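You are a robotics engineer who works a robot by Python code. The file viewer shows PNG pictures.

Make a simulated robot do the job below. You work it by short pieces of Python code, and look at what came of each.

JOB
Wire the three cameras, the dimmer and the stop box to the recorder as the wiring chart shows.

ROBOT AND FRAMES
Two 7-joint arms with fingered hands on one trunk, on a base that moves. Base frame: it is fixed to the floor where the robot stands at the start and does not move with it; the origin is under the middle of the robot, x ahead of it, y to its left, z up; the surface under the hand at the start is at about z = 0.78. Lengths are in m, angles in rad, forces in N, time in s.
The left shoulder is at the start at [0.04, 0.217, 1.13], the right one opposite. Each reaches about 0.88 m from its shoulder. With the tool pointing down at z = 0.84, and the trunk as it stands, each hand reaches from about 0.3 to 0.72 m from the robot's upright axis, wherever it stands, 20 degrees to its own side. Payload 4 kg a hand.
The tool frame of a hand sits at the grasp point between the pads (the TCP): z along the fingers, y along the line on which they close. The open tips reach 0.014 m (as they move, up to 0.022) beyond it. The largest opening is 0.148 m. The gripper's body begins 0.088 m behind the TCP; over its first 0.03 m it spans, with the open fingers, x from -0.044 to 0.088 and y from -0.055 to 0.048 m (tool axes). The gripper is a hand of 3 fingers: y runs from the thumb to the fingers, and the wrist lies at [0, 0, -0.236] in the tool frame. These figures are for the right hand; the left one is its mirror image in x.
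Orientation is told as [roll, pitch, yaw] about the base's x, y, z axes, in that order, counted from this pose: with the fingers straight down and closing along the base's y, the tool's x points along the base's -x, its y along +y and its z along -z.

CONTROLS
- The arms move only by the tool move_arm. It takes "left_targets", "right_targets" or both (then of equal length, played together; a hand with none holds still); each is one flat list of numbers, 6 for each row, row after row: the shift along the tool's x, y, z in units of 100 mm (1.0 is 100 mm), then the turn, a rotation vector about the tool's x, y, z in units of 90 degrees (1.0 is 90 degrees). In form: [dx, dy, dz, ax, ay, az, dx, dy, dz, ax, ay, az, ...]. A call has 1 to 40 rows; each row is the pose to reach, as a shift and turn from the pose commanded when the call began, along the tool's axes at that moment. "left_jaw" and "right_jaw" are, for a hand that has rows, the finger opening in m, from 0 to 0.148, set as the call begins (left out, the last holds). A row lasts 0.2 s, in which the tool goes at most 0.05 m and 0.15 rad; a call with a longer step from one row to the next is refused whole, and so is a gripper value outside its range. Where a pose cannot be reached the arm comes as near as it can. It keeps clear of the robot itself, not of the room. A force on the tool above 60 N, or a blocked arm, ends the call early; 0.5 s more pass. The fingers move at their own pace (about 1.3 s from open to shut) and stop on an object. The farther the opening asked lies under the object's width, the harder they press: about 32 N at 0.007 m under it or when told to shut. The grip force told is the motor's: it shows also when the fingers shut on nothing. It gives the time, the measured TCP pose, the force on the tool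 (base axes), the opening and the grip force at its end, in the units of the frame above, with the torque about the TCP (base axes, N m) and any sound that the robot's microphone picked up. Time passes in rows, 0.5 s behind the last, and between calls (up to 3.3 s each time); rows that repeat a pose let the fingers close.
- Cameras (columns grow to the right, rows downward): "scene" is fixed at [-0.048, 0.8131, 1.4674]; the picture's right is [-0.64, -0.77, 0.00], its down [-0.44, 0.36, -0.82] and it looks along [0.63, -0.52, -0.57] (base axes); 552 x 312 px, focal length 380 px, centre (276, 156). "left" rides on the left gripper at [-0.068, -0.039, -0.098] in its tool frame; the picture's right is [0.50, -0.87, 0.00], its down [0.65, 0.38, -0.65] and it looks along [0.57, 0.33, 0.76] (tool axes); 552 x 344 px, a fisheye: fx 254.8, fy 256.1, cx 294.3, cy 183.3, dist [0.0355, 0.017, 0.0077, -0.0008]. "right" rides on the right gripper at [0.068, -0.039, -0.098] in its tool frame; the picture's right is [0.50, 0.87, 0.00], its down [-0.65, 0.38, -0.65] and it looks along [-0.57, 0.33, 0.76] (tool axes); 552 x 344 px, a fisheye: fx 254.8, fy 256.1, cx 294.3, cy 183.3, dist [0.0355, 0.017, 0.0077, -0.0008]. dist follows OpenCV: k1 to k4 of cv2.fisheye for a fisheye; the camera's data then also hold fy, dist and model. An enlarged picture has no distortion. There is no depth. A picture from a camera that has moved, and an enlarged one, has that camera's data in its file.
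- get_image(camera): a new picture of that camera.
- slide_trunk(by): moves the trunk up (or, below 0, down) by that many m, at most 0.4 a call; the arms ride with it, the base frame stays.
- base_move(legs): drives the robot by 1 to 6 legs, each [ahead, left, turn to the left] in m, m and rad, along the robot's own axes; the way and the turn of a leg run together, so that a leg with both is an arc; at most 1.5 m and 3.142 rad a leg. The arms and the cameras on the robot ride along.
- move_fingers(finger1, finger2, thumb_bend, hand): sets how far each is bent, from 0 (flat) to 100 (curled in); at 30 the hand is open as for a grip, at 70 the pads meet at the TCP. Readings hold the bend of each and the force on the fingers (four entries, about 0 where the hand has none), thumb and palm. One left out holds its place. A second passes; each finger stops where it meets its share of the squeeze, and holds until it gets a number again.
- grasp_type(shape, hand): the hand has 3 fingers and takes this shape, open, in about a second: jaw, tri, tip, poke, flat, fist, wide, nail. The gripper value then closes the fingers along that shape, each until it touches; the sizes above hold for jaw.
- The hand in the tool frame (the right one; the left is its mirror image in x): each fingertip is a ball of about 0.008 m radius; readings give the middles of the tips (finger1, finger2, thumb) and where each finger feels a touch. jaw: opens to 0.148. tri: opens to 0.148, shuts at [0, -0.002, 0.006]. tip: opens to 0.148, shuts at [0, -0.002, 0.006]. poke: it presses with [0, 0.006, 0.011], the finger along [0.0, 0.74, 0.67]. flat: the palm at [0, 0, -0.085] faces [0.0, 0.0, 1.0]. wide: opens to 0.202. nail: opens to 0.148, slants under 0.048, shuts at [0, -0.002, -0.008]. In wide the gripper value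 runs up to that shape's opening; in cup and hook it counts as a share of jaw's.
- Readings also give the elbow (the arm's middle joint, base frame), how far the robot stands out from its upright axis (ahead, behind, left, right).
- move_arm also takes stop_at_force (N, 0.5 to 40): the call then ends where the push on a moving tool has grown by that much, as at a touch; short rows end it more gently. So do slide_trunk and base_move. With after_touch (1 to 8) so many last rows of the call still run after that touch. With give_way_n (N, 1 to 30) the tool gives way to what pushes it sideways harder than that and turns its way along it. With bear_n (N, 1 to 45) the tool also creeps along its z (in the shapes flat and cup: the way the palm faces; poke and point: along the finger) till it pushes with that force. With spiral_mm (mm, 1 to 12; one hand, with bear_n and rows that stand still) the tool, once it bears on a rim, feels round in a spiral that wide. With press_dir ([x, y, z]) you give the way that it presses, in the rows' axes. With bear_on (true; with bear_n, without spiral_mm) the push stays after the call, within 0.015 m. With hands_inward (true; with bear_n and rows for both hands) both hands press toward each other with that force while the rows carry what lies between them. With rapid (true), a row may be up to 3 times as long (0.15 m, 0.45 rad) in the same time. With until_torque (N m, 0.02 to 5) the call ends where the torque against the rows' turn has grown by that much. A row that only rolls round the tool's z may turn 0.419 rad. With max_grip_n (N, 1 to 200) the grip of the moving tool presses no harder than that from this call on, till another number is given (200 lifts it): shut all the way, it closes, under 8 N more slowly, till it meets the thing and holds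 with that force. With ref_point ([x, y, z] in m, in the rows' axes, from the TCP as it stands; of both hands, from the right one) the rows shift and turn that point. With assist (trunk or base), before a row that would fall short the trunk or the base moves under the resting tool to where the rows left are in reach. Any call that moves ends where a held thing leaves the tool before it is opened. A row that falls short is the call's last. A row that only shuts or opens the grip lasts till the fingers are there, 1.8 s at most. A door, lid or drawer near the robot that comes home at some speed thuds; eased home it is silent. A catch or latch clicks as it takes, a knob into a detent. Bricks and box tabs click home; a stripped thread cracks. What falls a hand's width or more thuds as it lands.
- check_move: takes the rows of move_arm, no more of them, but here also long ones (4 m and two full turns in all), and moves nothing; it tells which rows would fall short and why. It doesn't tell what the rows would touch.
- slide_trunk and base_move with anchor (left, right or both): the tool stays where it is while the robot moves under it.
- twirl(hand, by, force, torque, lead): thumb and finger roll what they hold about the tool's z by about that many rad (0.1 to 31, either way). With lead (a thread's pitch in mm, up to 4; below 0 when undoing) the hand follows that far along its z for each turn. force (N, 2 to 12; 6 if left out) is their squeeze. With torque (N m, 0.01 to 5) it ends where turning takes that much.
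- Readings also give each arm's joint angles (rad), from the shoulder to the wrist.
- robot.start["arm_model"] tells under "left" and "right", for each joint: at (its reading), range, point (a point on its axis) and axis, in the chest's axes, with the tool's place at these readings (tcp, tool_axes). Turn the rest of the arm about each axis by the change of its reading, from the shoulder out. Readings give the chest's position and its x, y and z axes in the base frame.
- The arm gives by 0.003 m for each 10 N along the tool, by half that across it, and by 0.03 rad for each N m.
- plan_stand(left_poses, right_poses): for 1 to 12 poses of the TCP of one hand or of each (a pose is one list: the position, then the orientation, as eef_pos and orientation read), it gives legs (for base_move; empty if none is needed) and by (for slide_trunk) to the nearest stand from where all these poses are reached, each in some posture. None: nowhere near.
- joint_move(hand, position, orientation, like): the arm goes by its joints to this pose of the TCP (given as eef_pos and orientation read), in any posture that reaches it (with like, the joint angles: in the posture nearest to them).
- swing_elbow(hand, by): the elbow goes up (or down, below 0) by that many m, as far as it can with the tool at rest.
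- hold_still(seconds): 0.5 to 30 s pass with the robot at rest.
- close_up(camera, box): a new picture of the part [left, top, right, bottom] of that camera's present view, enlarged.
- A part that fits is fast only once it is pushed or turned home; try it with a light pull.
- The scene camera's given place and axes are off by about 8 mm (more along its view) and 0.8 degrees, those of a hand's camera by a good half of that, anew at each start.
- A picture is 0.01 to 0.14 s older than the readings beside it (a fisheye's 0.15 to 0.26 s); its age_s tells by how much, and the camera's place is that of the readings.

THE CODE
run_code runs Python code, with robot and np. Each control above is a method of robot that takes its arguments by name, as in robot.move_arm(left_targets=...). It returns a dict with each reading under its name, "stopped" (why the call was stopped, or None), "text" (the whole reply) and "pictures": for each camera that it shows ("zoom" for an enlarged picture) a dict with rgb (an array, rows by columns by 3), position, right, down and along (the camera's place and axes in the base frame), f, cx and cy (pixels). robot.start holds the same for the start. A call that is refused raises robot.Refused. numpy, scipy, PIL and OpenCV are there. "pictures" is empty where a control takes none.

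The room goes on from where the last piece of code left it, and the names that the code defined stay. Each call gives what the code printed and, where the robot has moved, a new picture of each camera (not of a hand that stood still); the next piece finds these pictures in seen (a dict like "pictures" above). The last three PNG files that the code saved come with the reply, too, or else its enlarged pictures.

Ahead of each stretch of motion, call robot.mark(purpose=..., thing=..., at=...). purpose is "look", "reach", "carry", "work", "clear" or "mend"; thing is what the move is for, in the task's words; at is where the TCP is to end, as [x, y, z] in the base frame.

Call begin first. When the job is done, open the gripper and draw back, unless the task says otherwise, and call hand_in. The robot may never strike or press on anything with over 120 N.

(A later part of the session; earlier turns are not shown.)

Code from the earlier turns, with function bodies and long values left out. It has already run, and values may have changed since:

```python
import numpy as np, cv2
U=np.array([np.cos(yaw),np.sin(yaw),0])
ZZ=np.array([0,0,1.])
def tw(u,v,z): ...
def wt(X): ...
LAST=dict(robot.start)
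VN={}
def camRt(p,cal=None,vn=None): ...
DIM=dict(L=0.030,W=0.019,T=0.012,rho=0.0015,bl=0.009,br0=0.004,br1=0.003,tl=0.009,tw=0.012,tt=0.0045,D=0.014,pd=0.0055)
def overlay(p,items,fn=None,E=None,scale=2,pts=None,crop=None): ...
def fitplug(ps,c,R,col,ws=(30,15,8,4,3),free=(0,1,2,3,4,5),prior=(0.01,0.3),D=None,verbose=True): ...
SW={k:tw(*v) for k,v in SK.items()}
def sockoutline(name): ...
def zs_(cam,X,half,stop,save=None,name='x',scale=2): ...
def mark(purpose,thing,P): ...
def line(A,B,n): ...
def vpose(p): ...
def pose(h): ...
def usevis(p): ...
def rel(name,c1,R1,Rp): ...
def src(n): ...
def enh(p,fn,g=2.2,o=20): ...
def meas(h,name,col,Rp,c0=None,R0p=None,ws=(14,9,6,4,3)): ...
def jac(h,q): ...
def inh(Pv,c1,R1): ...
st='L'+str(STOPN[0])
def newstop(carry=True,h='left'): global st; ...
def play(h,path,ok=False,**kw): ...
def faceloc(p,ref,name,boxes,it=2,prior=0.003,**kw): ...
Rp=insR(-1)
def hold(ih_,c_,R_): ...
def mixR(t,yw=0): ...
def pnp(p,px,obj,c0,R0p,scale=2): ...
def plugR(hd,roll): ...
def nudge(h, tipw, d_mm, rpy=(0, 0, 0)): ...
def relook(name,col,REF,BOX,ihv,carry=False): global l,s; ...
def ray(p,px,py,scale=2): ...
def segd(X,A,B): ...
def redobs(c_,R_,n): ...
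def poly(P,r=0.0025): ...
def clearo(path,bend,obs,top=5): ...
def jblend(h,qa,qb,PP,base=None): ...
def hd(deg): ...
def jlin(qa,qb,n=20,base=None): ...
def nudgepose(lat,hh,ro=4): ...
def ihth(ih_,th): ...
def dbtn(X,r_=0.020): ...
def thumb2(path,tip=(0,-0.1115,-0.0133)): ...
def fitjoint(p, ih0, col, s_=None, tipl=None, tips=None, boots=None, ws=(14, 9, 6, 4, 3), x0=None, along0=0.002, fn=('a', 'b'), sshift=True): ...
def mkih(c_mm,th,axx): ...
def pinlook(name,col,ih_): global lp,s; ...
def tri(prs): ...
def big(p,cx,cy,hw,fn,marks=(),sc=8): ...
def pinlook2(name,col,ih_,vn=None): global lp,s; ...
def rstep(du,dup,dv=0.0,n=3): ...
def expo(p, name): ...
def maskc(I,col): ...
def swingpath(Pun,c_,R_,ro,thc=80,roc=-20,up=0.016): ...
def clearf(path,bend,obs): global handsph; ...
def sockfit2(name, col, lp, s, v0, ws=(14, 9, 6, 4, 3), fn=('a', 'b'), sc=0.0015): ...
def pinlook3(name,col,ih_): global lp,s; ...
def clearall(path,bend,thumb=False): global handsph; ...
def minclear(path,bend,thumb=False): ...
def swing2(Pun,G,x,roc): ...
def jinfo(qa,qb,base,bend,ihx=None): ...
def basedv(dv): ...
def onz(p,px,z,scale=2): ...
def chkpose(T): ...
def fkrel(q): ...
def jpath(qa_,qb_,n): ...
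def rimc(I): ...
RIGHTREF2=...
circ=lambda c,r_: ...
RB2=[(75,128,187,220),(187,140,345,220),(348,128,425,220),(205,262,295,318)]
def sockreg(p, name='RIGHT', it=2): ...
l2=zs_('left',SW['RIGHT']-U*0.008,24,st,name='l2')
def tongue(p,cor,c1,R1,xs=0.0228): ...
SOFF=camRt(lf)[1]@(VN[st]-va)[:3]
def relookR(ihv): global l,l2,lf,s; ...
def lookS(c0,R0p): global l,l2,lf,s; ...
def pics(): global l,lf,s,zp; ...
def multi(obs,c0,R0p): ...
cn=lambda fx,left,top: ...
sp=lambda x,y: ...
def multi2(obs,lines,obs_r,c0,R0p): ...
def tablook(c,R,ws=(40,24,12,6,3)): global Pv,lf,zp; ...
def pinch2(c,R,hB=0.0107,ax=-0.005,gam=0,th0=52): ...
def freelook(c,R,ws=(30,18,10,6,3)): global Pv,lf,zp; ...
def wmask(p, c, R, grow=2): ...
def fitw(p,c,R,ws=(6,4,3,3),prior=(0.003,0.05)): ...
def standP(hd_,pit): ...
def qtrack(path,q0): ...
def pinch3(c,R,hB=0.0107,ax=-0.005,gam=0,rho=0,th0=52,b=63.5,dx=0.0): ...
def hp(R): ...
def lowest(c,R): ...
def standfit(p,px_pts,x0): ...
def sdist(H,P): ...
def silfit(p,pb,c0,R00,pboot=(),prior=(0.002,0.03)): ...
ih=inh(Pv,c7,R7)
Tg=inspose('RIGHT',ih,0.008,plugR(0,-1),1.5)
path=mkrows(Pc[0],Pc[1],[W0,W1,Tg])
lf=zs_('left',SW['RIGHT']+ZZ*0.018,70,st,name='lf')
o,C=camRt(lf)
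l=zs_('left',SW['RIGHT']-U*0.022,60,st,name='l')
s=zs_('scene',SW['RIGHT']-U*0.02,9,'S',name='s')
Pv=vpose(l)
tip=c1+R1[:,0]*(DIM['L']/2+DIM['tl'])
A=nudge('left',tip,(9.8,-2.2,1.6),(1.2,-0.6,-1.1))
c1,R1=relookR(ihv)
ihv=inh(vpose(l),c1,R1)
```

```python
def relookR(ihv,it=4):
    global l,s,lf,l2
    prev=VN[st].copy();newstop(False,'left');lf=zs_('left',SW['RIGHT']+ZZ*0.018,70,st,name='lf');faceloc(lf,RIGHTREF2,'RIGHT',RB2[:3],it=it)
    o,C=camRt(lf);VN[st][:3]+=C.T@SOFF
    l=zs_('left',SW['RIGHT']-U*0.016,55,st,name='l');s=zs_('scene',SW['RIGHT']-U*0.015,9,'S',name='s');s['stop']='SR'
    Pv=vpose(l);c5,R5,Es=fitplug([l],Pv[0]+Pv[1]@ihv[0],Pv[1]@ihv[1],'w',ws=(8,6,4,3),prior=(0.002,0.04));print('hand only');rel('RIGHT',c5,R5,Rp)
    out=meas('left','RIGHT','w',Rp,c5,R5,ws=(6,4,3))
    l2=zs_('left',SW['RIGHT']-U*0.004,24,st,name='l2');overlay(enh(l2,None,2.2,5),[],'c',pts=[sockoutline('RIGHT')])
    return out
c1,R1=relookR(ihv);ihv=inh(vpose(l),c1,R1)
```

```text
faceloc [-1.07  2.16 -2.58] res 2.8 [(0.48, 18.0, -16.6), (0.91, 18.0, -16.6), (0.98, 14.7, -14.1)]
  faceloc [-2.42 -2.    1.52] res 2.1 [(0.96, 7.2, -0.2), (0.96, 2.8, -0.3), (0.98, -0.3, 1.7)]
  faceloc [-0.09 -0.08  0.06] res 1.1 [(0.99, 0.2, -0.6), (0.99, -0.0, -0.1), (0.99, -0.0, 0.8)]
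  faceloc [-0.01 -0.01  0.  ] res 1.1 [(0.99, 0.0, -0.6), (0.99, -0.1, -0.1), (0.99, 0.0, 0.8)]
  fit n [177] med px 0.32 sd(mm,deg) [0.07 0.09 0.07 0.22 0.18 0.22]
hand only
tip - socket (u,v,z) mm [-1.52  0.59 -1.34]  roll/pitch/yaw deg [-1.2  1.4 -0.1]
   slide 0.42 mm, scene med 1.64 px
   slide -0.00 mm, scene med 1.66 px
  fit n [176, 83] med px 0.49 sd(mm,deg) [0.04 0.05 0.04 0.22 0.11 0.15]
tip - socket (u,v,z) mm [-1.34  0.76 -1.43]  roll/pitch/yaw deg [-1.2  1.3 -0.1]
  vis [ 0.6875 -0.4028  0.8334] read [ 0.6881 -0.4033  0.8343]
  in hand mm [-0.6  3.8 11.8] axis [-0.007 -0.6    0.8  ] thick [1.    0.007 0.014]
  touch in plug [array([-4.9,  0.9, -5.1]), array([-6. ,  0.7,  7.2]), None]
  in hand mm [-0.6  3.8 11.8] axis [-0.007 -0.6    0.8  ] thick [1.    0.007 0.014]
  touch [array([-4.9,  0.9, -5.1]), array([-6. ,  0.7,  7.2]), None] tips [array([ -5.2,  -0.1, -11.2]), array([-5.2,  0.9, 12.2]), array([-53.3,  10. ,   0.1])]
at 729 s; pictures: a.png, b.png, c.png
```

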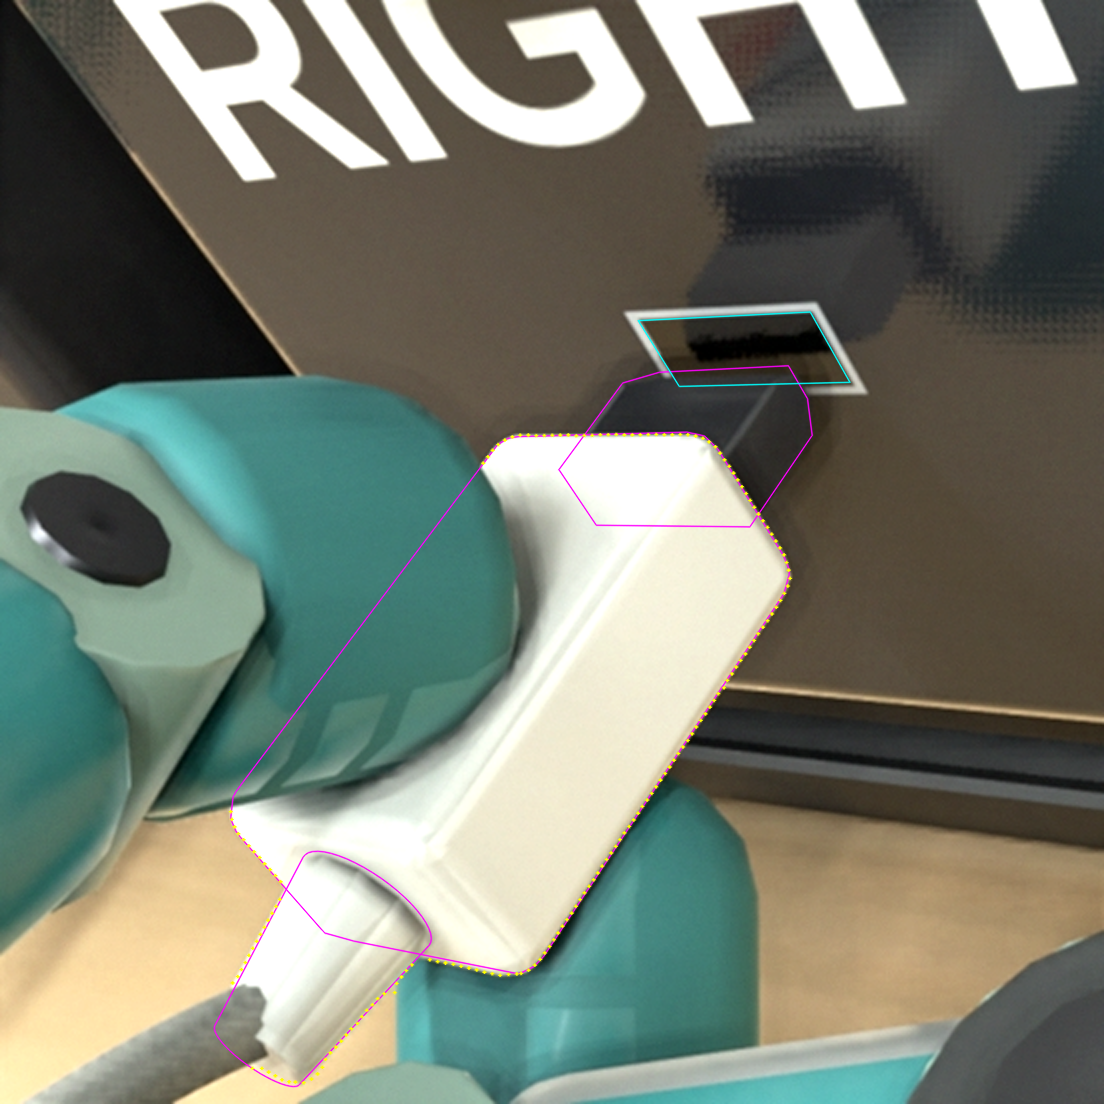

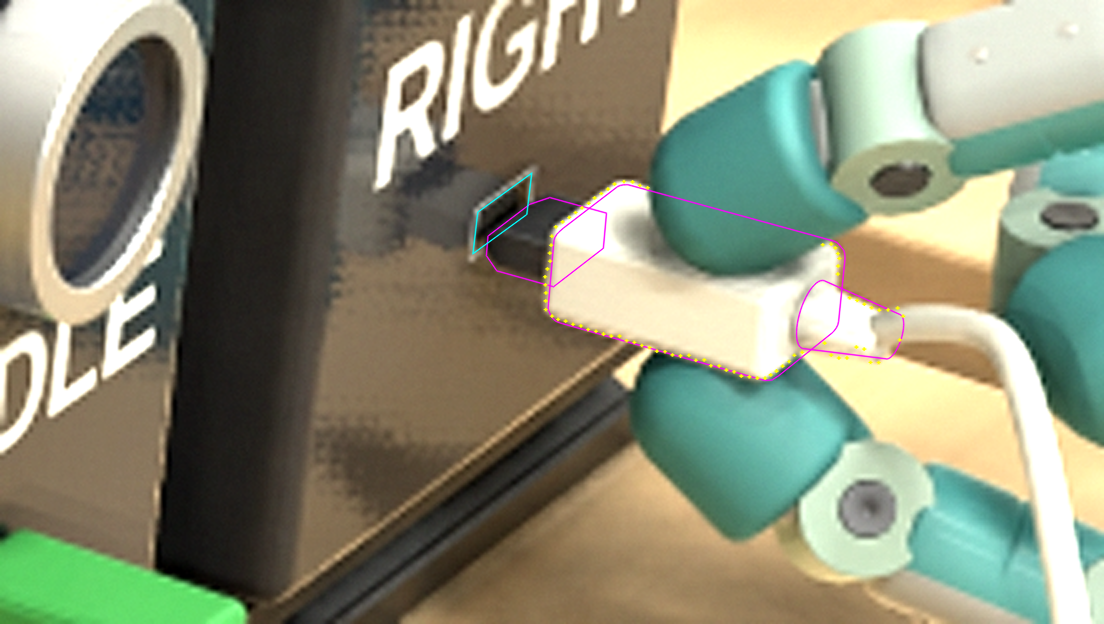

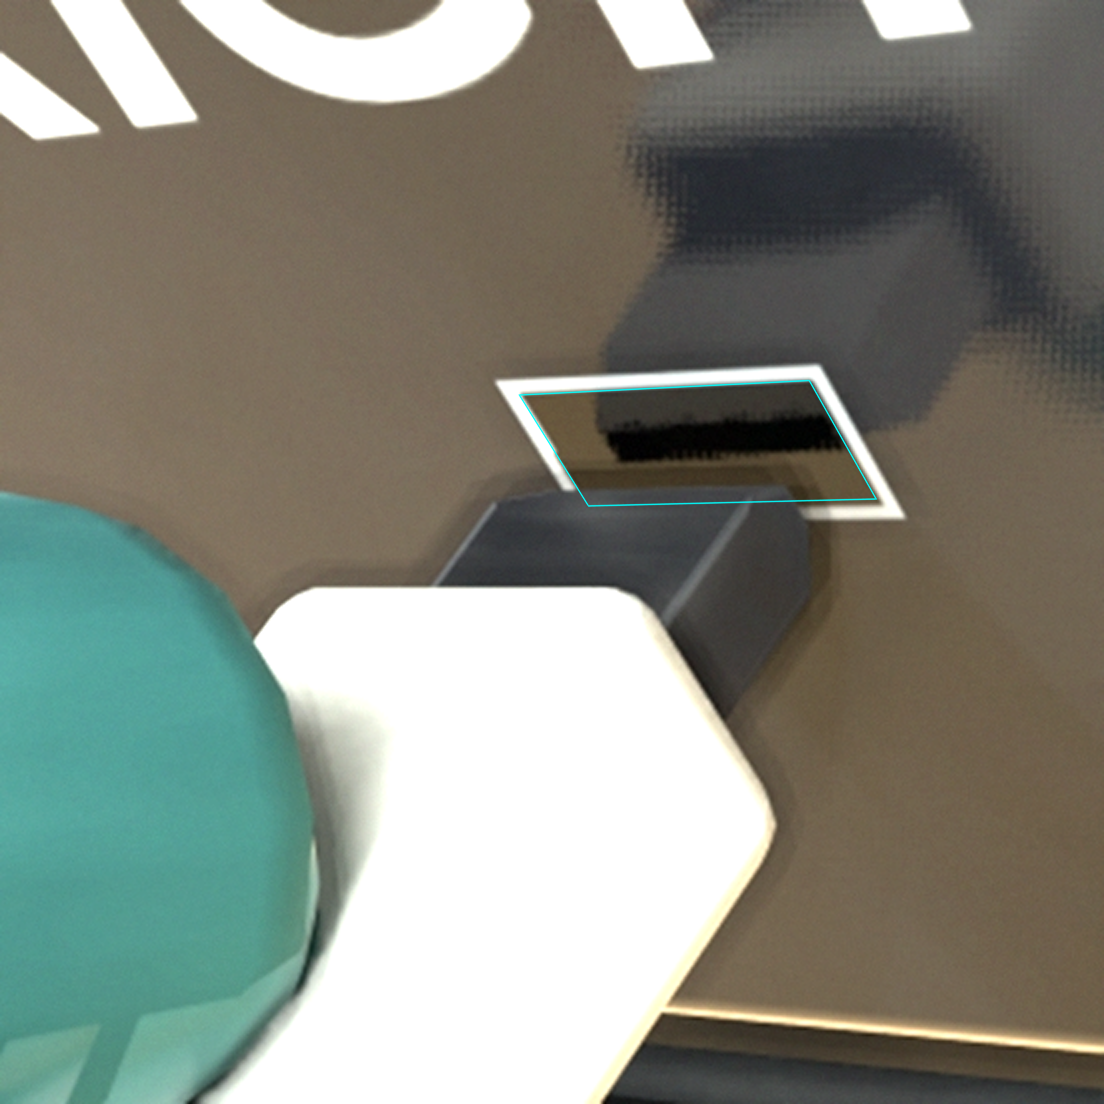

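```python
usevis(l);tip=c1+R1[:,0]*(DIM['L']/2+DIM['tl'])
A=nudge('left',tip,(1.0,-0.7,1.35),(0.6,0,0));print('wrist',wt(A[0]-A[1][:,2]*0.236))
mark('carry','white plug',A[0]);r=play('left',[A]*2)
c1,R1=relookR(ihv);ihv=inh(vpose(l),c1,R1)
```

```text
visual-read tcp mm [-0.7  0.5 -0.9] [-0.04 -0.02 -0.15]
wrist [ 0.4997 -0.5449  0.8437]
t 729.9 stopped None | uvz [ 0.6894 -0.4032  0.8361] F(uvz) [-0.8 -0.2 -0.3] T [-0.01 -0.03  0.04] w 0.0364 gf 11.7
   q [0.902, 0.332, -1.358, 1.34, 0.37, -2.374, -2.065] elb [ 0.385 -0.297  0.911] bend [67.0, 67.0, 100.0] ff [11.7, 11.7, 0.1, 0.0, 0.0, 0.1] tips [[-0.0117, 0.0069, 0.0075], [0.0117, 0.0063, 0.0072], [0.0, 0.0278, -0.0369]]
   > left joints allow a turn about the tool's z of: [1.571, -4.887]
   err mm(uvz) [0.3 0.8 0.6] deg [-0.11 -0.29  0.11] rows 2
  faceloc [-0.77  0.   -1.29] res 1.6 [(0.98, 5.7, -9.4), (0.99, 4.4, -9.1), (0.99, 3.3, -7.6)]
  faceloc [ 0.    0.01 -0.01] res 1.3 [(0.99, 0.0, -0.7), (0.99, 0.1, -0.1), (0.99, 0.0, 1.0)]
  faceloc [ 0.  0. -0.] res 1.3 [(0.99, -0.0, -0.7), (0.99, 0.0, -0.1), (0.99, -0.0, 1.0)]
  faceloc [-0. -0.  0.] res 1.3 [(0.99, -0.0, -0.7), (0.99, 0.0, -0.1), (0.99, -0.0, 1.0)]
  fit n [177] med px 0.20 sd(mm,deg) [0.06 0.1  0.08 0.29 0.11 0.15]
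hand only
tip - socket (u,v,z) mm [ 1.04  0.11 -0.63]  roll/pitch/yaw deg [-0.1  0.5 -0.6]
   slide -0.97 mm, scene med 0.54 px
   slide -0.00 mm, scene med 0.53 px
  fit n [177, 87] med px 0.29 sd(mm,deg) [0.02 0.03 0.02 0.19 0.08 0.11]
tip - socket (u,v,z) mm [ 0.48 -0.59 -0.09]  roll/pitch/yaw deg [-0.1  0.4 -0.7]
  vis [ 0.6891 -0.4044  0.8345] read [ 0.6894 -0.4032  0.8361]
  in hand mm [-0.3  4.1 12.2] axis [-0.023 -0.608  0.793] thick [ 1.    -0.     0.029]
  touch in plug [array([-6.1,  0.4, -5.7]), array([-6.6,  1. ,  6.3]), None]
  in hand mm [-0.3  4.1 12.2] axis [-0.023 -0.608  0.793] thick [ 1.    -0.     0.029]
  touch [array([-6.1,  0.4, -5.7]), array([-6.6,  1. ,  6.3]), None] tips [array([ -5.2,   0.4, -11.5]), array([-5.6,  1.5, 11.9]), array([-53.4,  11.1,  -1.1])]
at 730 s; pictures: scene, left, a.png, b.png, c.png
```

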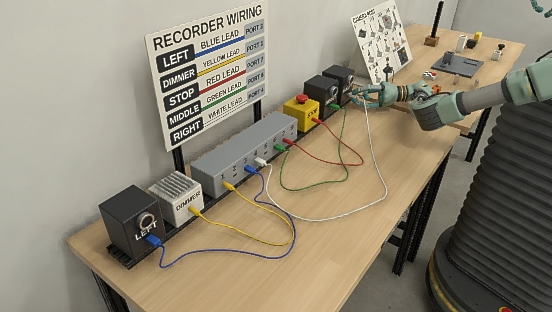

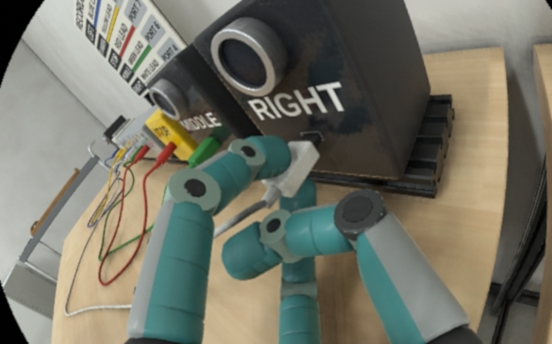

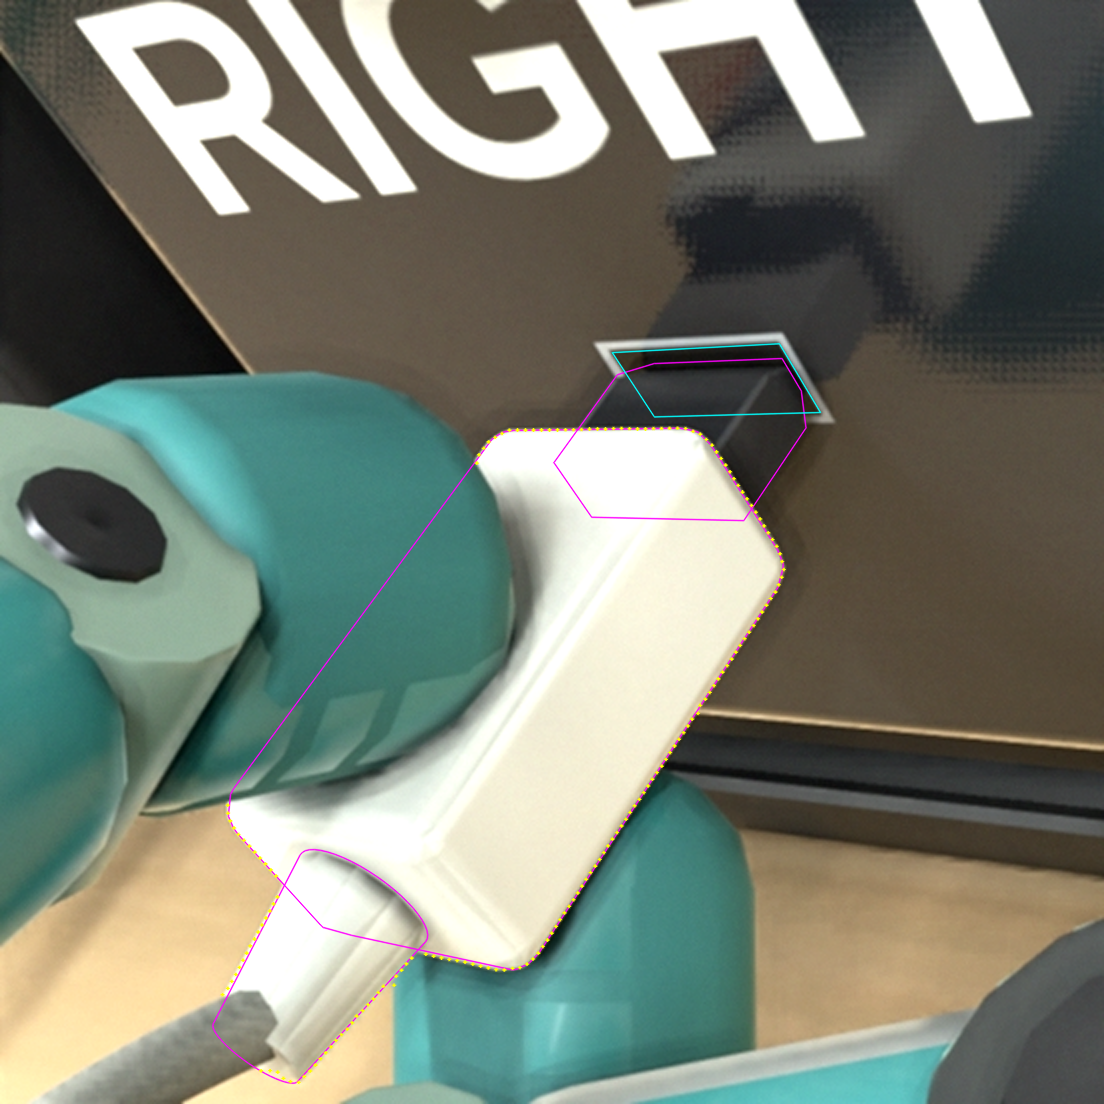

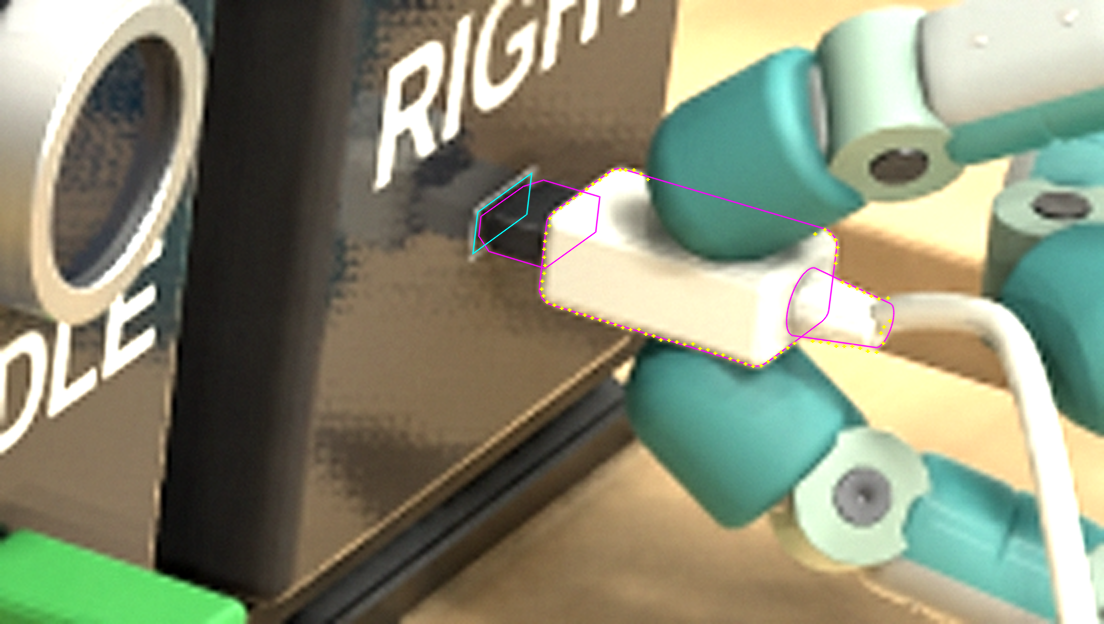

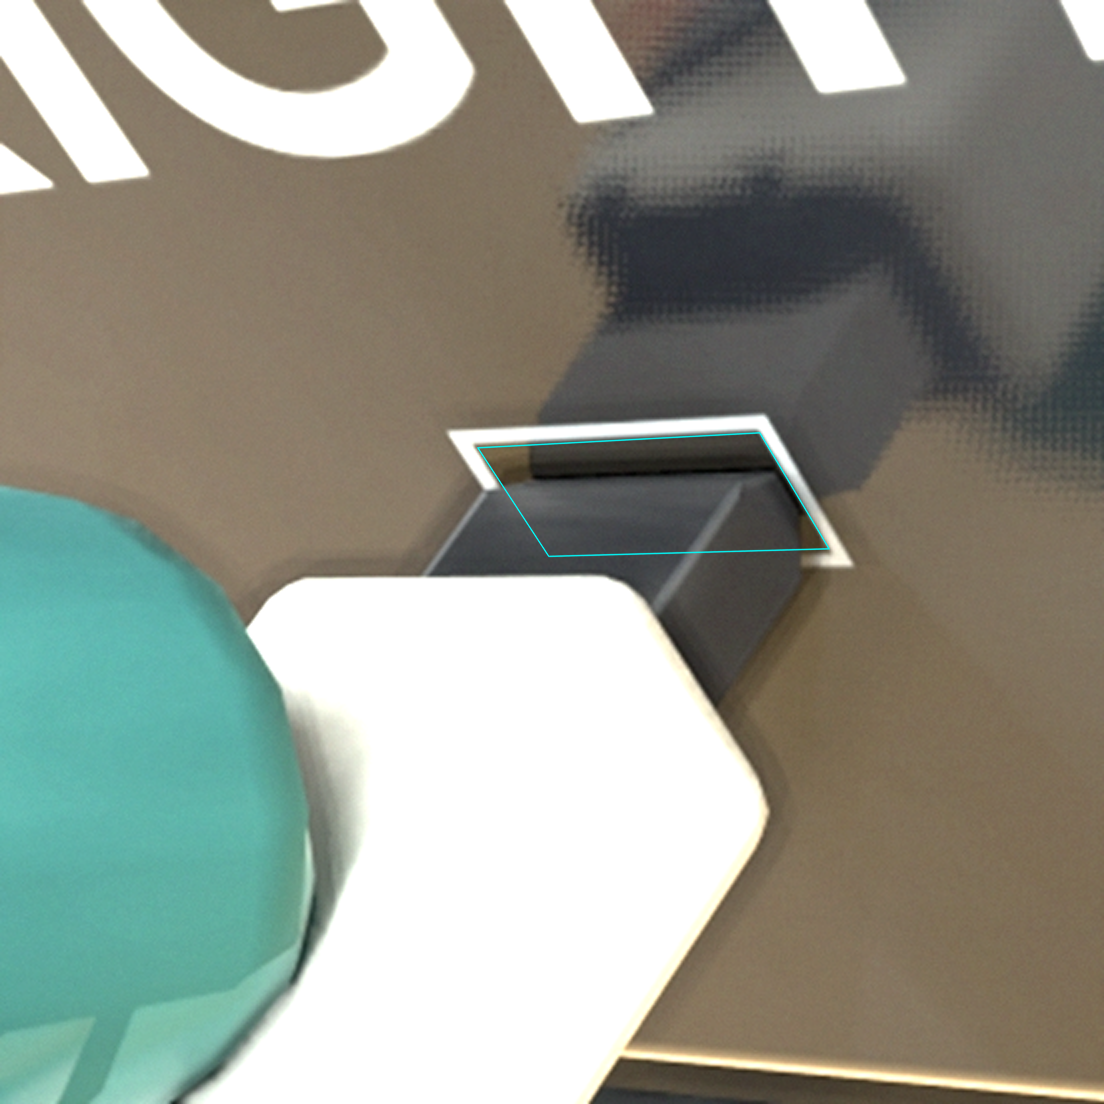

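```python
usevis(l);tip=c1+R1[:,0]*(DIM['L']/2+DIM['tl'])
A=nudge('left',tip,(0.9,0.35,0.25),(0,0,0))
mark('work','white plug',A[0]);r=play('left',[A]*2)
c1,R1=relookR(ihv,3);ihv=inh(vpose(l),c1,R1)
```

```text
visual-read tcp mm [-0.3 -1.2 -1.6] [0.08 0.11 0.  ]
t 730.4 stopped None | uvz [ 0.6904 -0.4024  0.8353] F(uvz) [ 0.3 -1.2 -1.2] T [ 0.03  0.   -0.01] w 0.0364 gf 11.7
   q [0.902, 0.333, -1.358, 1.342, 0.372, -2.374, -2.066] elb [ 0.385 -0.295  0.909] bend [67.0, 67.0, 100.0] ff [11.5, 12.1, 0.0, 0.0, 0.1, 0.0] tips [[-0.0117, 0.0069, 0.0075], [0.0117, 0.0063, 0.0072], [0.0, 0.0278, -0.0369]]
   > left joints allow a turn about the tool's z of: [1.571, -4.887]
   err mm(uvz) [ 0.1  0.4 -1. ] deg [0.23 0.11 0.02] rows 2
  faceloc [-1.21 -0.63 -0.45] res 0.6 [(0.98, 5.8, -6.0), (0.98, 3.7, -6.5), (0.99, 2.0, -5.5)]
  faceloc [-0.04 -0.04  0.  ] res 0.3 [(0.99, 0.1, -0.2), (0.99, 0.1, -0.3), (0.99, -0.0, 0.1)]
  faceloc [ 0.  0. -0.] res 0.3 [(0.99, -0.0, -0.1), (0.99, 0.0, -0.2), (0.99, -0.0, 0.2)]
  fit n [181] med px 0.27 sd(mm,deg) [0.07 0.11 0.09 0.32 0.12 0.15]
hand only
tip - socket (u,v,z) mm [ 1.1  -0.08 -0.63]  roll/pitch/yaw deg [-0.1  0.9  0.1]
   slide -0.51 mm, scene med 0.85 px
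   slide 0.00 mm, scene med 0.87 px
  fit n [181, 85] med px 0.38 sd(mm,deg) [0.03 0.04 0.03 0.2  0.09 0.12]
tip - socket (u,v,z) mm [ 0.79 -0.45 -0.31]  roll/pitch/yaw deg [-0.1  0.8  0.1]
  vis [ 0.6894 -0.4047  0.8345] read [ 0.6904 -0.4024  0.8353]
  in hand mm [-0.3  4.1 12.2] axis [-0.015 -0.597  0.802] thick [1.    0.006 0.023]
  touch in plug [array([-5.1,  1.1, -5. ]), array([-5.6,  0.9,  6.1]), None]
  in hand mm [-0.3  4.1 12.2] axis [-0.015 -0.597  0.802] thick [1.    0.006 0.023]
  touch [array([-5.1,  1.1, -5. ]), array([-5.6,  0.9,  6.1]), None] tips [array([ -5.2,   0.4, -11.5]), array([-5.5,  1.5, 11.9]), array([-53.5,  10.4,  -0.7])]
at 730 s; pictures: scene, a.png, b.png, c.png
```

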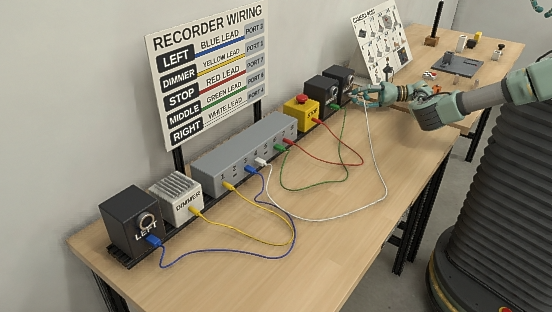

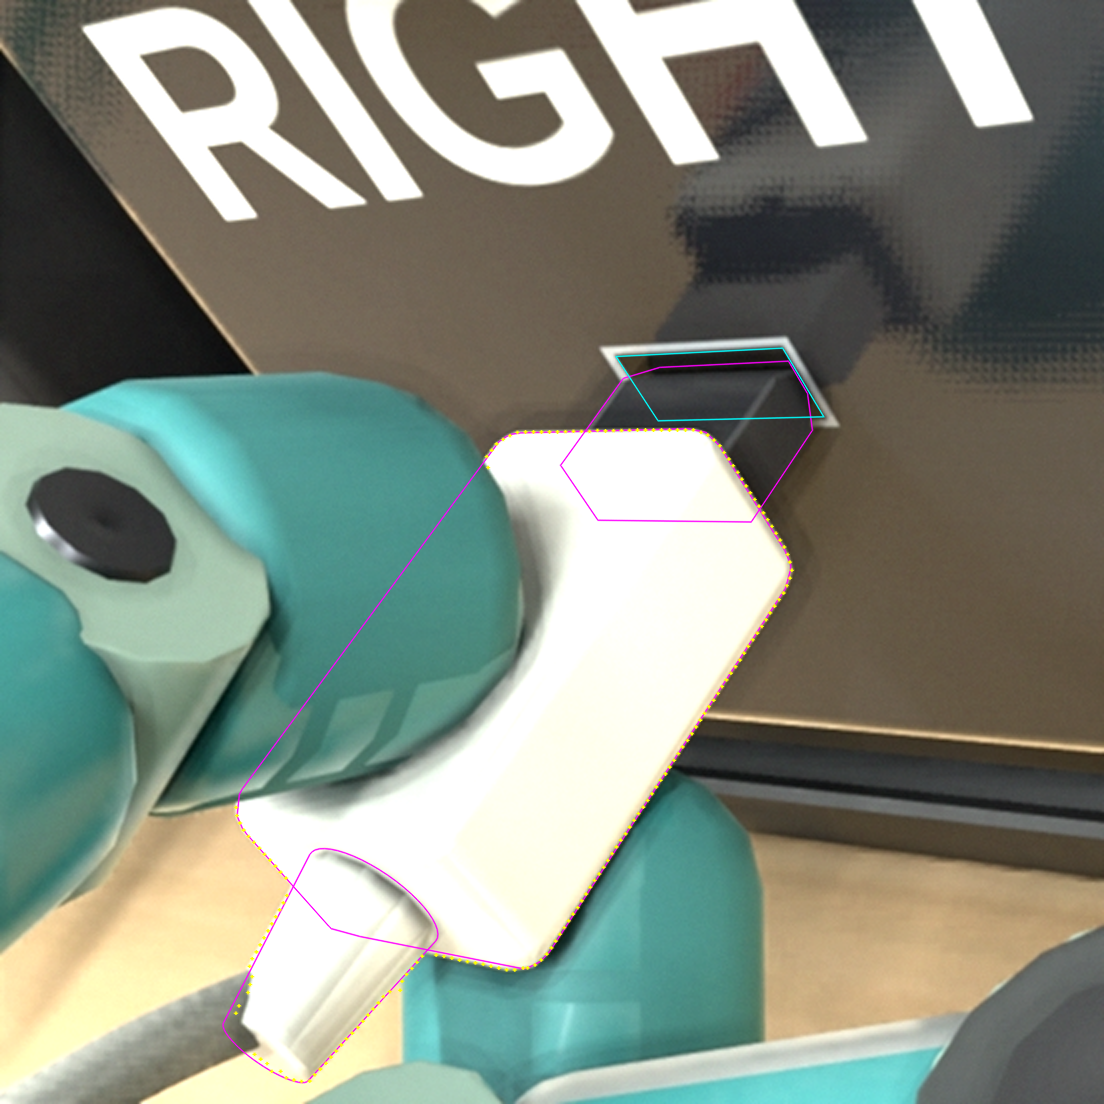

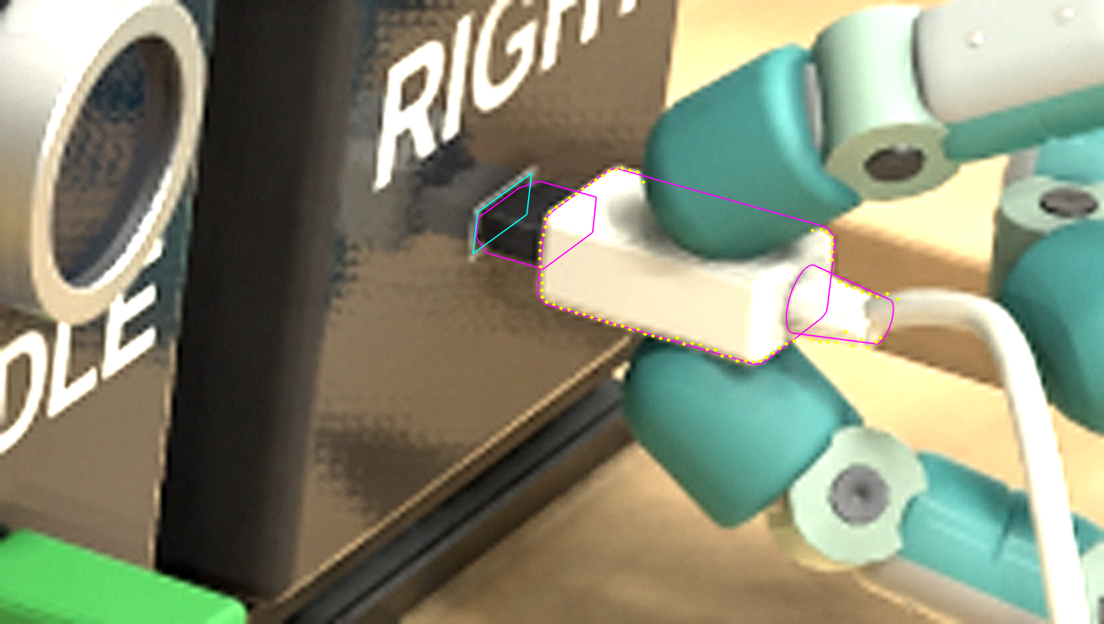

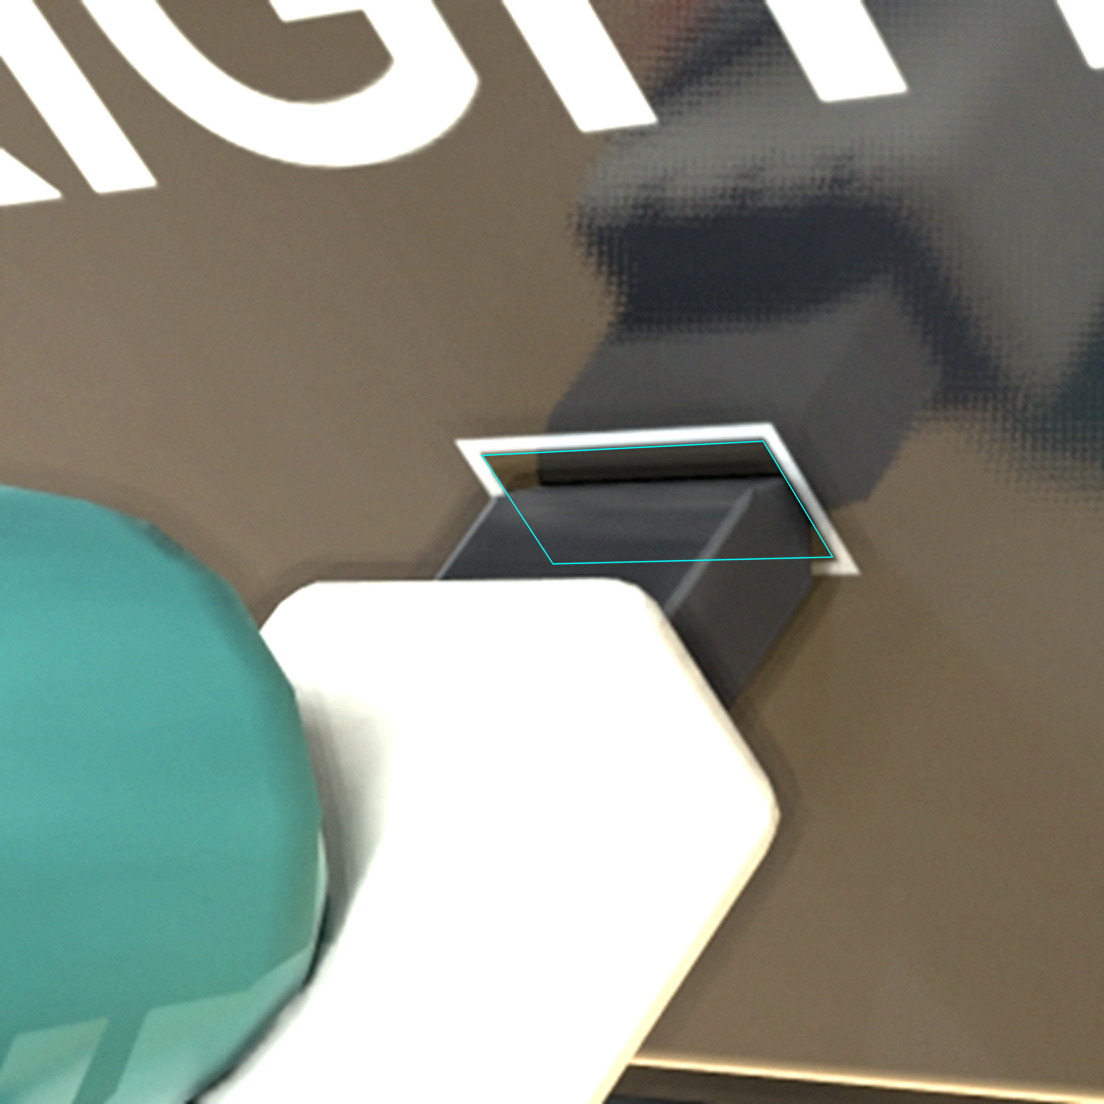

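```python
print((wt((np.array(sockoutline('RIGHT'))[0]-SW['RIGHT']))*1000).round(2))
usevis(l);tip=c1+R1[:,0]*(DIM['L']/2+DIM['tl'])
A=nudge('left',tip,(0.5,0.8,0.55),(0,0,0))
mark('work','white plug',A[0]);r=play('left',[A]*3)
c1,R1=relookR(ihv,3);ihv=inh(vpose(l),c1,R1)
```

```text
[0.   6.5  2.65]
  visual-read tcp mm [-1.  -2.2 -0.8] [-0.16 -0.02 -0.08]
t 731.1 stopped None | uvz [ 0.6911 -0.4039  0.8358] F(uvz) [-2.  -0.6 -1. ] T [-0.01  0.02  0.03] w 0.0363 gf 12.5
   q [0.906, 0.335, -1.36, 1.34, 0.372, -2.37, -2.068] elb [ 0.387 -0.296  0.91 ] bend [67.0, 67.0, 100.0] ff [11.5, 12.4, 0.0, 0.0, 0.0, 0.0] tips [[-0.0117, 0.0069, 0.0075], [0.0117, 0.0063, 0.0072], [0.0, 0.0278, -0.0369]]
   > left joints allow a turn about the tool's z of: [1.571, -4.887]
   err mm(uvz) [ 0.2 -2.3 -0.1] deg [-0.17  0.05  0.03] rows 3
  faceloc [-0.25  0.06  0.22] res 0.4 [(0.99, 2.2, 0.2), (0.99, 1.8, 0.1), (0.99, 1.4, 0.6)]
  faceloc [-0.01 -0.01  0.01] res 0.3 [(0.99, 0.0, -0.1), (0.99, 0.1, -0.2), (0.99, -0.0, 0.2)]
  faceloc [-0. -0.  0.] res 0.3 [(0.99, -0.0, -0.1), (0.99, 0.0, -0.2), (0.99, -0.0, 0.3)]
  fit n [176] med px 0.21 sd(mm,deg) [0.05 0.09 0.07 0.3  0.12 0.14]
hand only
tip - socket (u,v,z) mm [ 1.82  0.06 -0.65]  roll/pitch/yaw deg [ 0.5  2.3 -2.1]
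   slide -0.71 mm, scene med 0.43 px
   slide 0.02 mm, scene med 0.50 px
  fit n [176, 83] med px 0.27 sd(mm,deg) [0.02 0.03 0.02 0.19 0.08 0.12]
tip - socket (u,v,z) mm [ 1.42 -0.44 -0.23]  roll/pitch/yaw deg [ 0.7  2.3 -2. ]
  vis [ 0.6903 -0.4036  0.8354] read [ 0.6911 -0.4039  0.8358]
  in hand mm [-0.1  4.2 12. ] axis [ 0.01  -0.627  0.779] thick [0.999 0.031 0.012]
  touch in plug [array([-6.1,  1. , -6.2]), array([-5.2,  0.9,  7. ]), None]
  in hand mm [-0.1  4.2 12. ] axis [ 0.01  -0.627  0.779] thick [0.999 0.031 0.012]
  touch [array([-6.1,  1. , -6.2]), array([-5.2,  0.9,  7. ]), None] tips [array([ -5.3,   0.3, -11.6]), array([-4.9,  1.7, 11.8]), array([-52.9,  12.2,   0.2])]
at 731 s; pictures: scene, a.png, b.png, c.png
```

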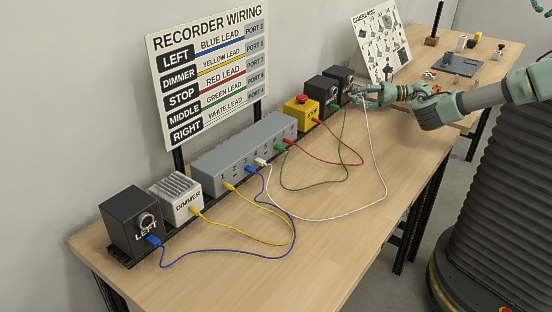

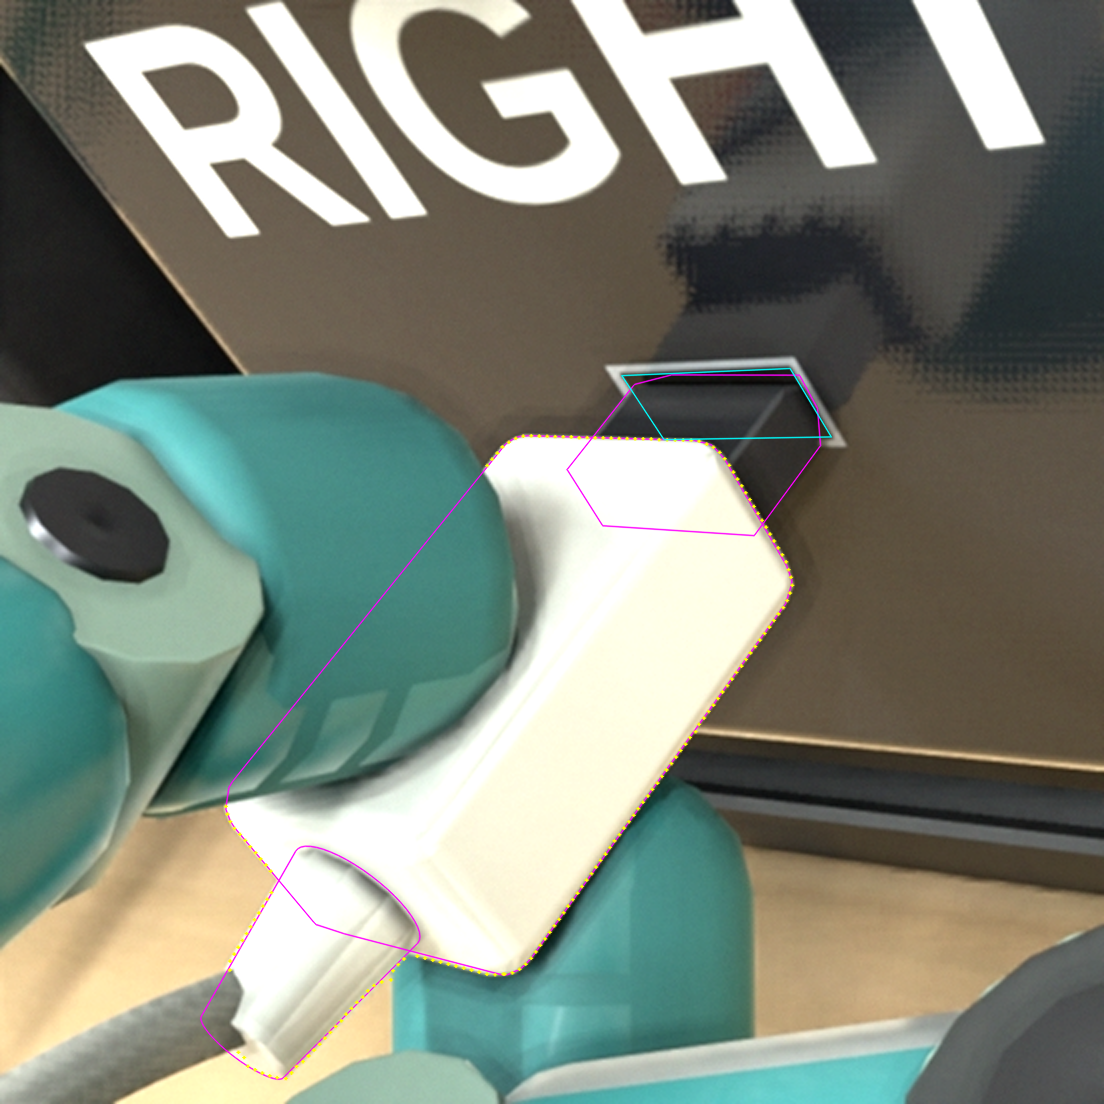

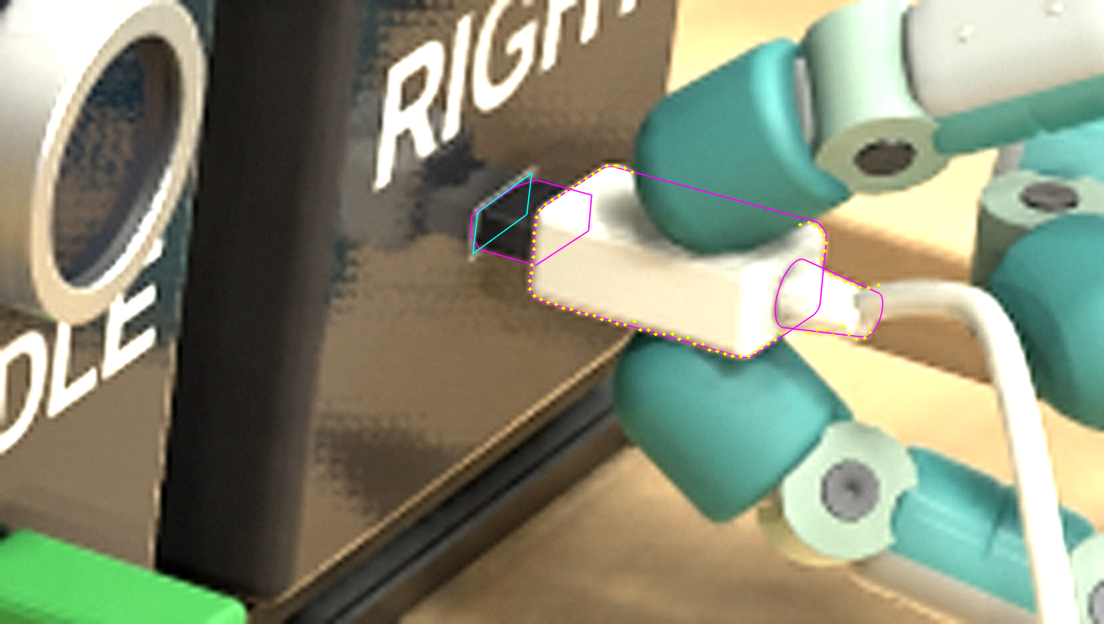

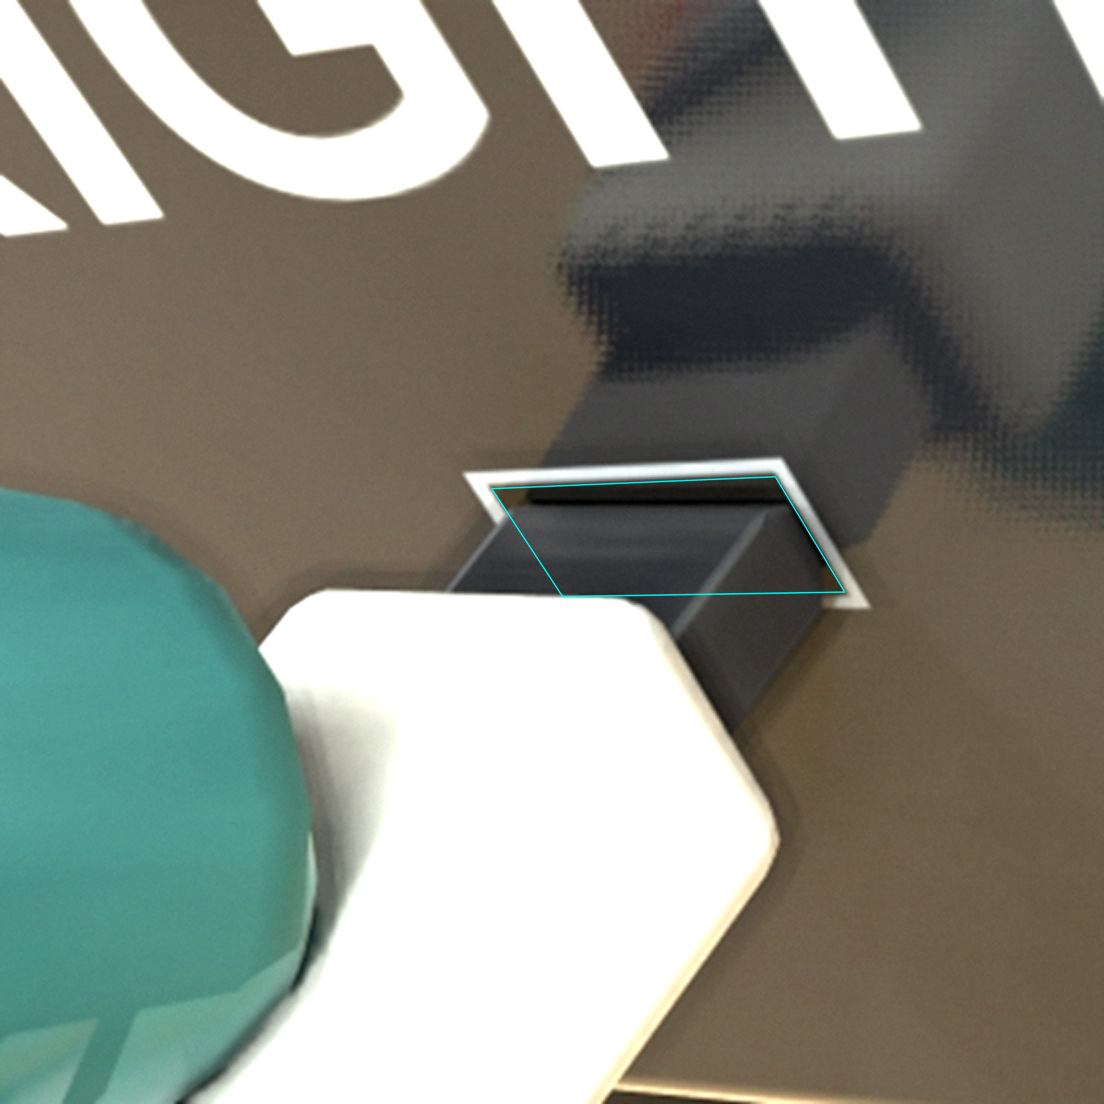

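```python
usevis(l);P0,R0_=pose('left')
rows=[(P0+tw(u_,v_,z_)*1e-3,R0_) for u_,v_,z_ in [(1.6,-0.6,-0.6),(3.7,-0.6,-0.7),(5.8,-0.5,-0.7),(7.9,-0.4,-0.7),(10.0,-0.3,-0.7)]]
mark('work','white plug',rows[-1][0]);r=play('left',rows);print(LAST['left_touch'])
pics()
```

```text
visual-read tcp mm [-0.7  0.3 -0.4] [-0.01  0.01 -0.03]
t 732.7 stopped None | uvz [ 0.6975 -0.4044  0.8381] F(uvz) [-11.3   0.1  -0.8] T [ 0.01 -0.    0.12] w 0.035 gf 13.7
   q [0.925, 0.323, -1.375, 1.297, 0.372, -2.335, -2.075] elb [ 0.39  -0.297  0.914] bend [66.0, 66.0, 100.0] ff [13.0, 13.9, 0.0, 0.0, 0.0, 0.0] tips [[-0.0112, 0.011, 0.007], [0.0108, 0.01, 0.0069], [0.0, 0.0278, -0.0369]]
   > left joints allow a turn about the tool's z of: [1.571, -5.236]
   err mm(uvz) [-3.5 -0.2  3. ] deg [-0.17 -0.07  0.08] rows 5
[[-0.0063, 0.0105, 0.0067], [0.0066, 0.0105, 0.0072], None]
  faceloc [-1.4   0.26  0.09] res 1.0 [(0.98, 10.1, -5.2), (0.99, 7.9, -3.8), (0.99, 12.8, -5.1)]
  faceloc [-0.03 -0.03  0.  ] res 0.5 [(0.99, 0.1, -0.2), (0.99, 0.0, 0.3), (0.99, 0.1, -0.3)]
  faceloc [ 0.  0. -0.] res 0.5 [(0.99, 0.0, -0.1), (0.99, 0.0, 0.4), (1.0, -0.1, -0.2)]
at 733 s; pictures: scene, left, a.png, b.png
```

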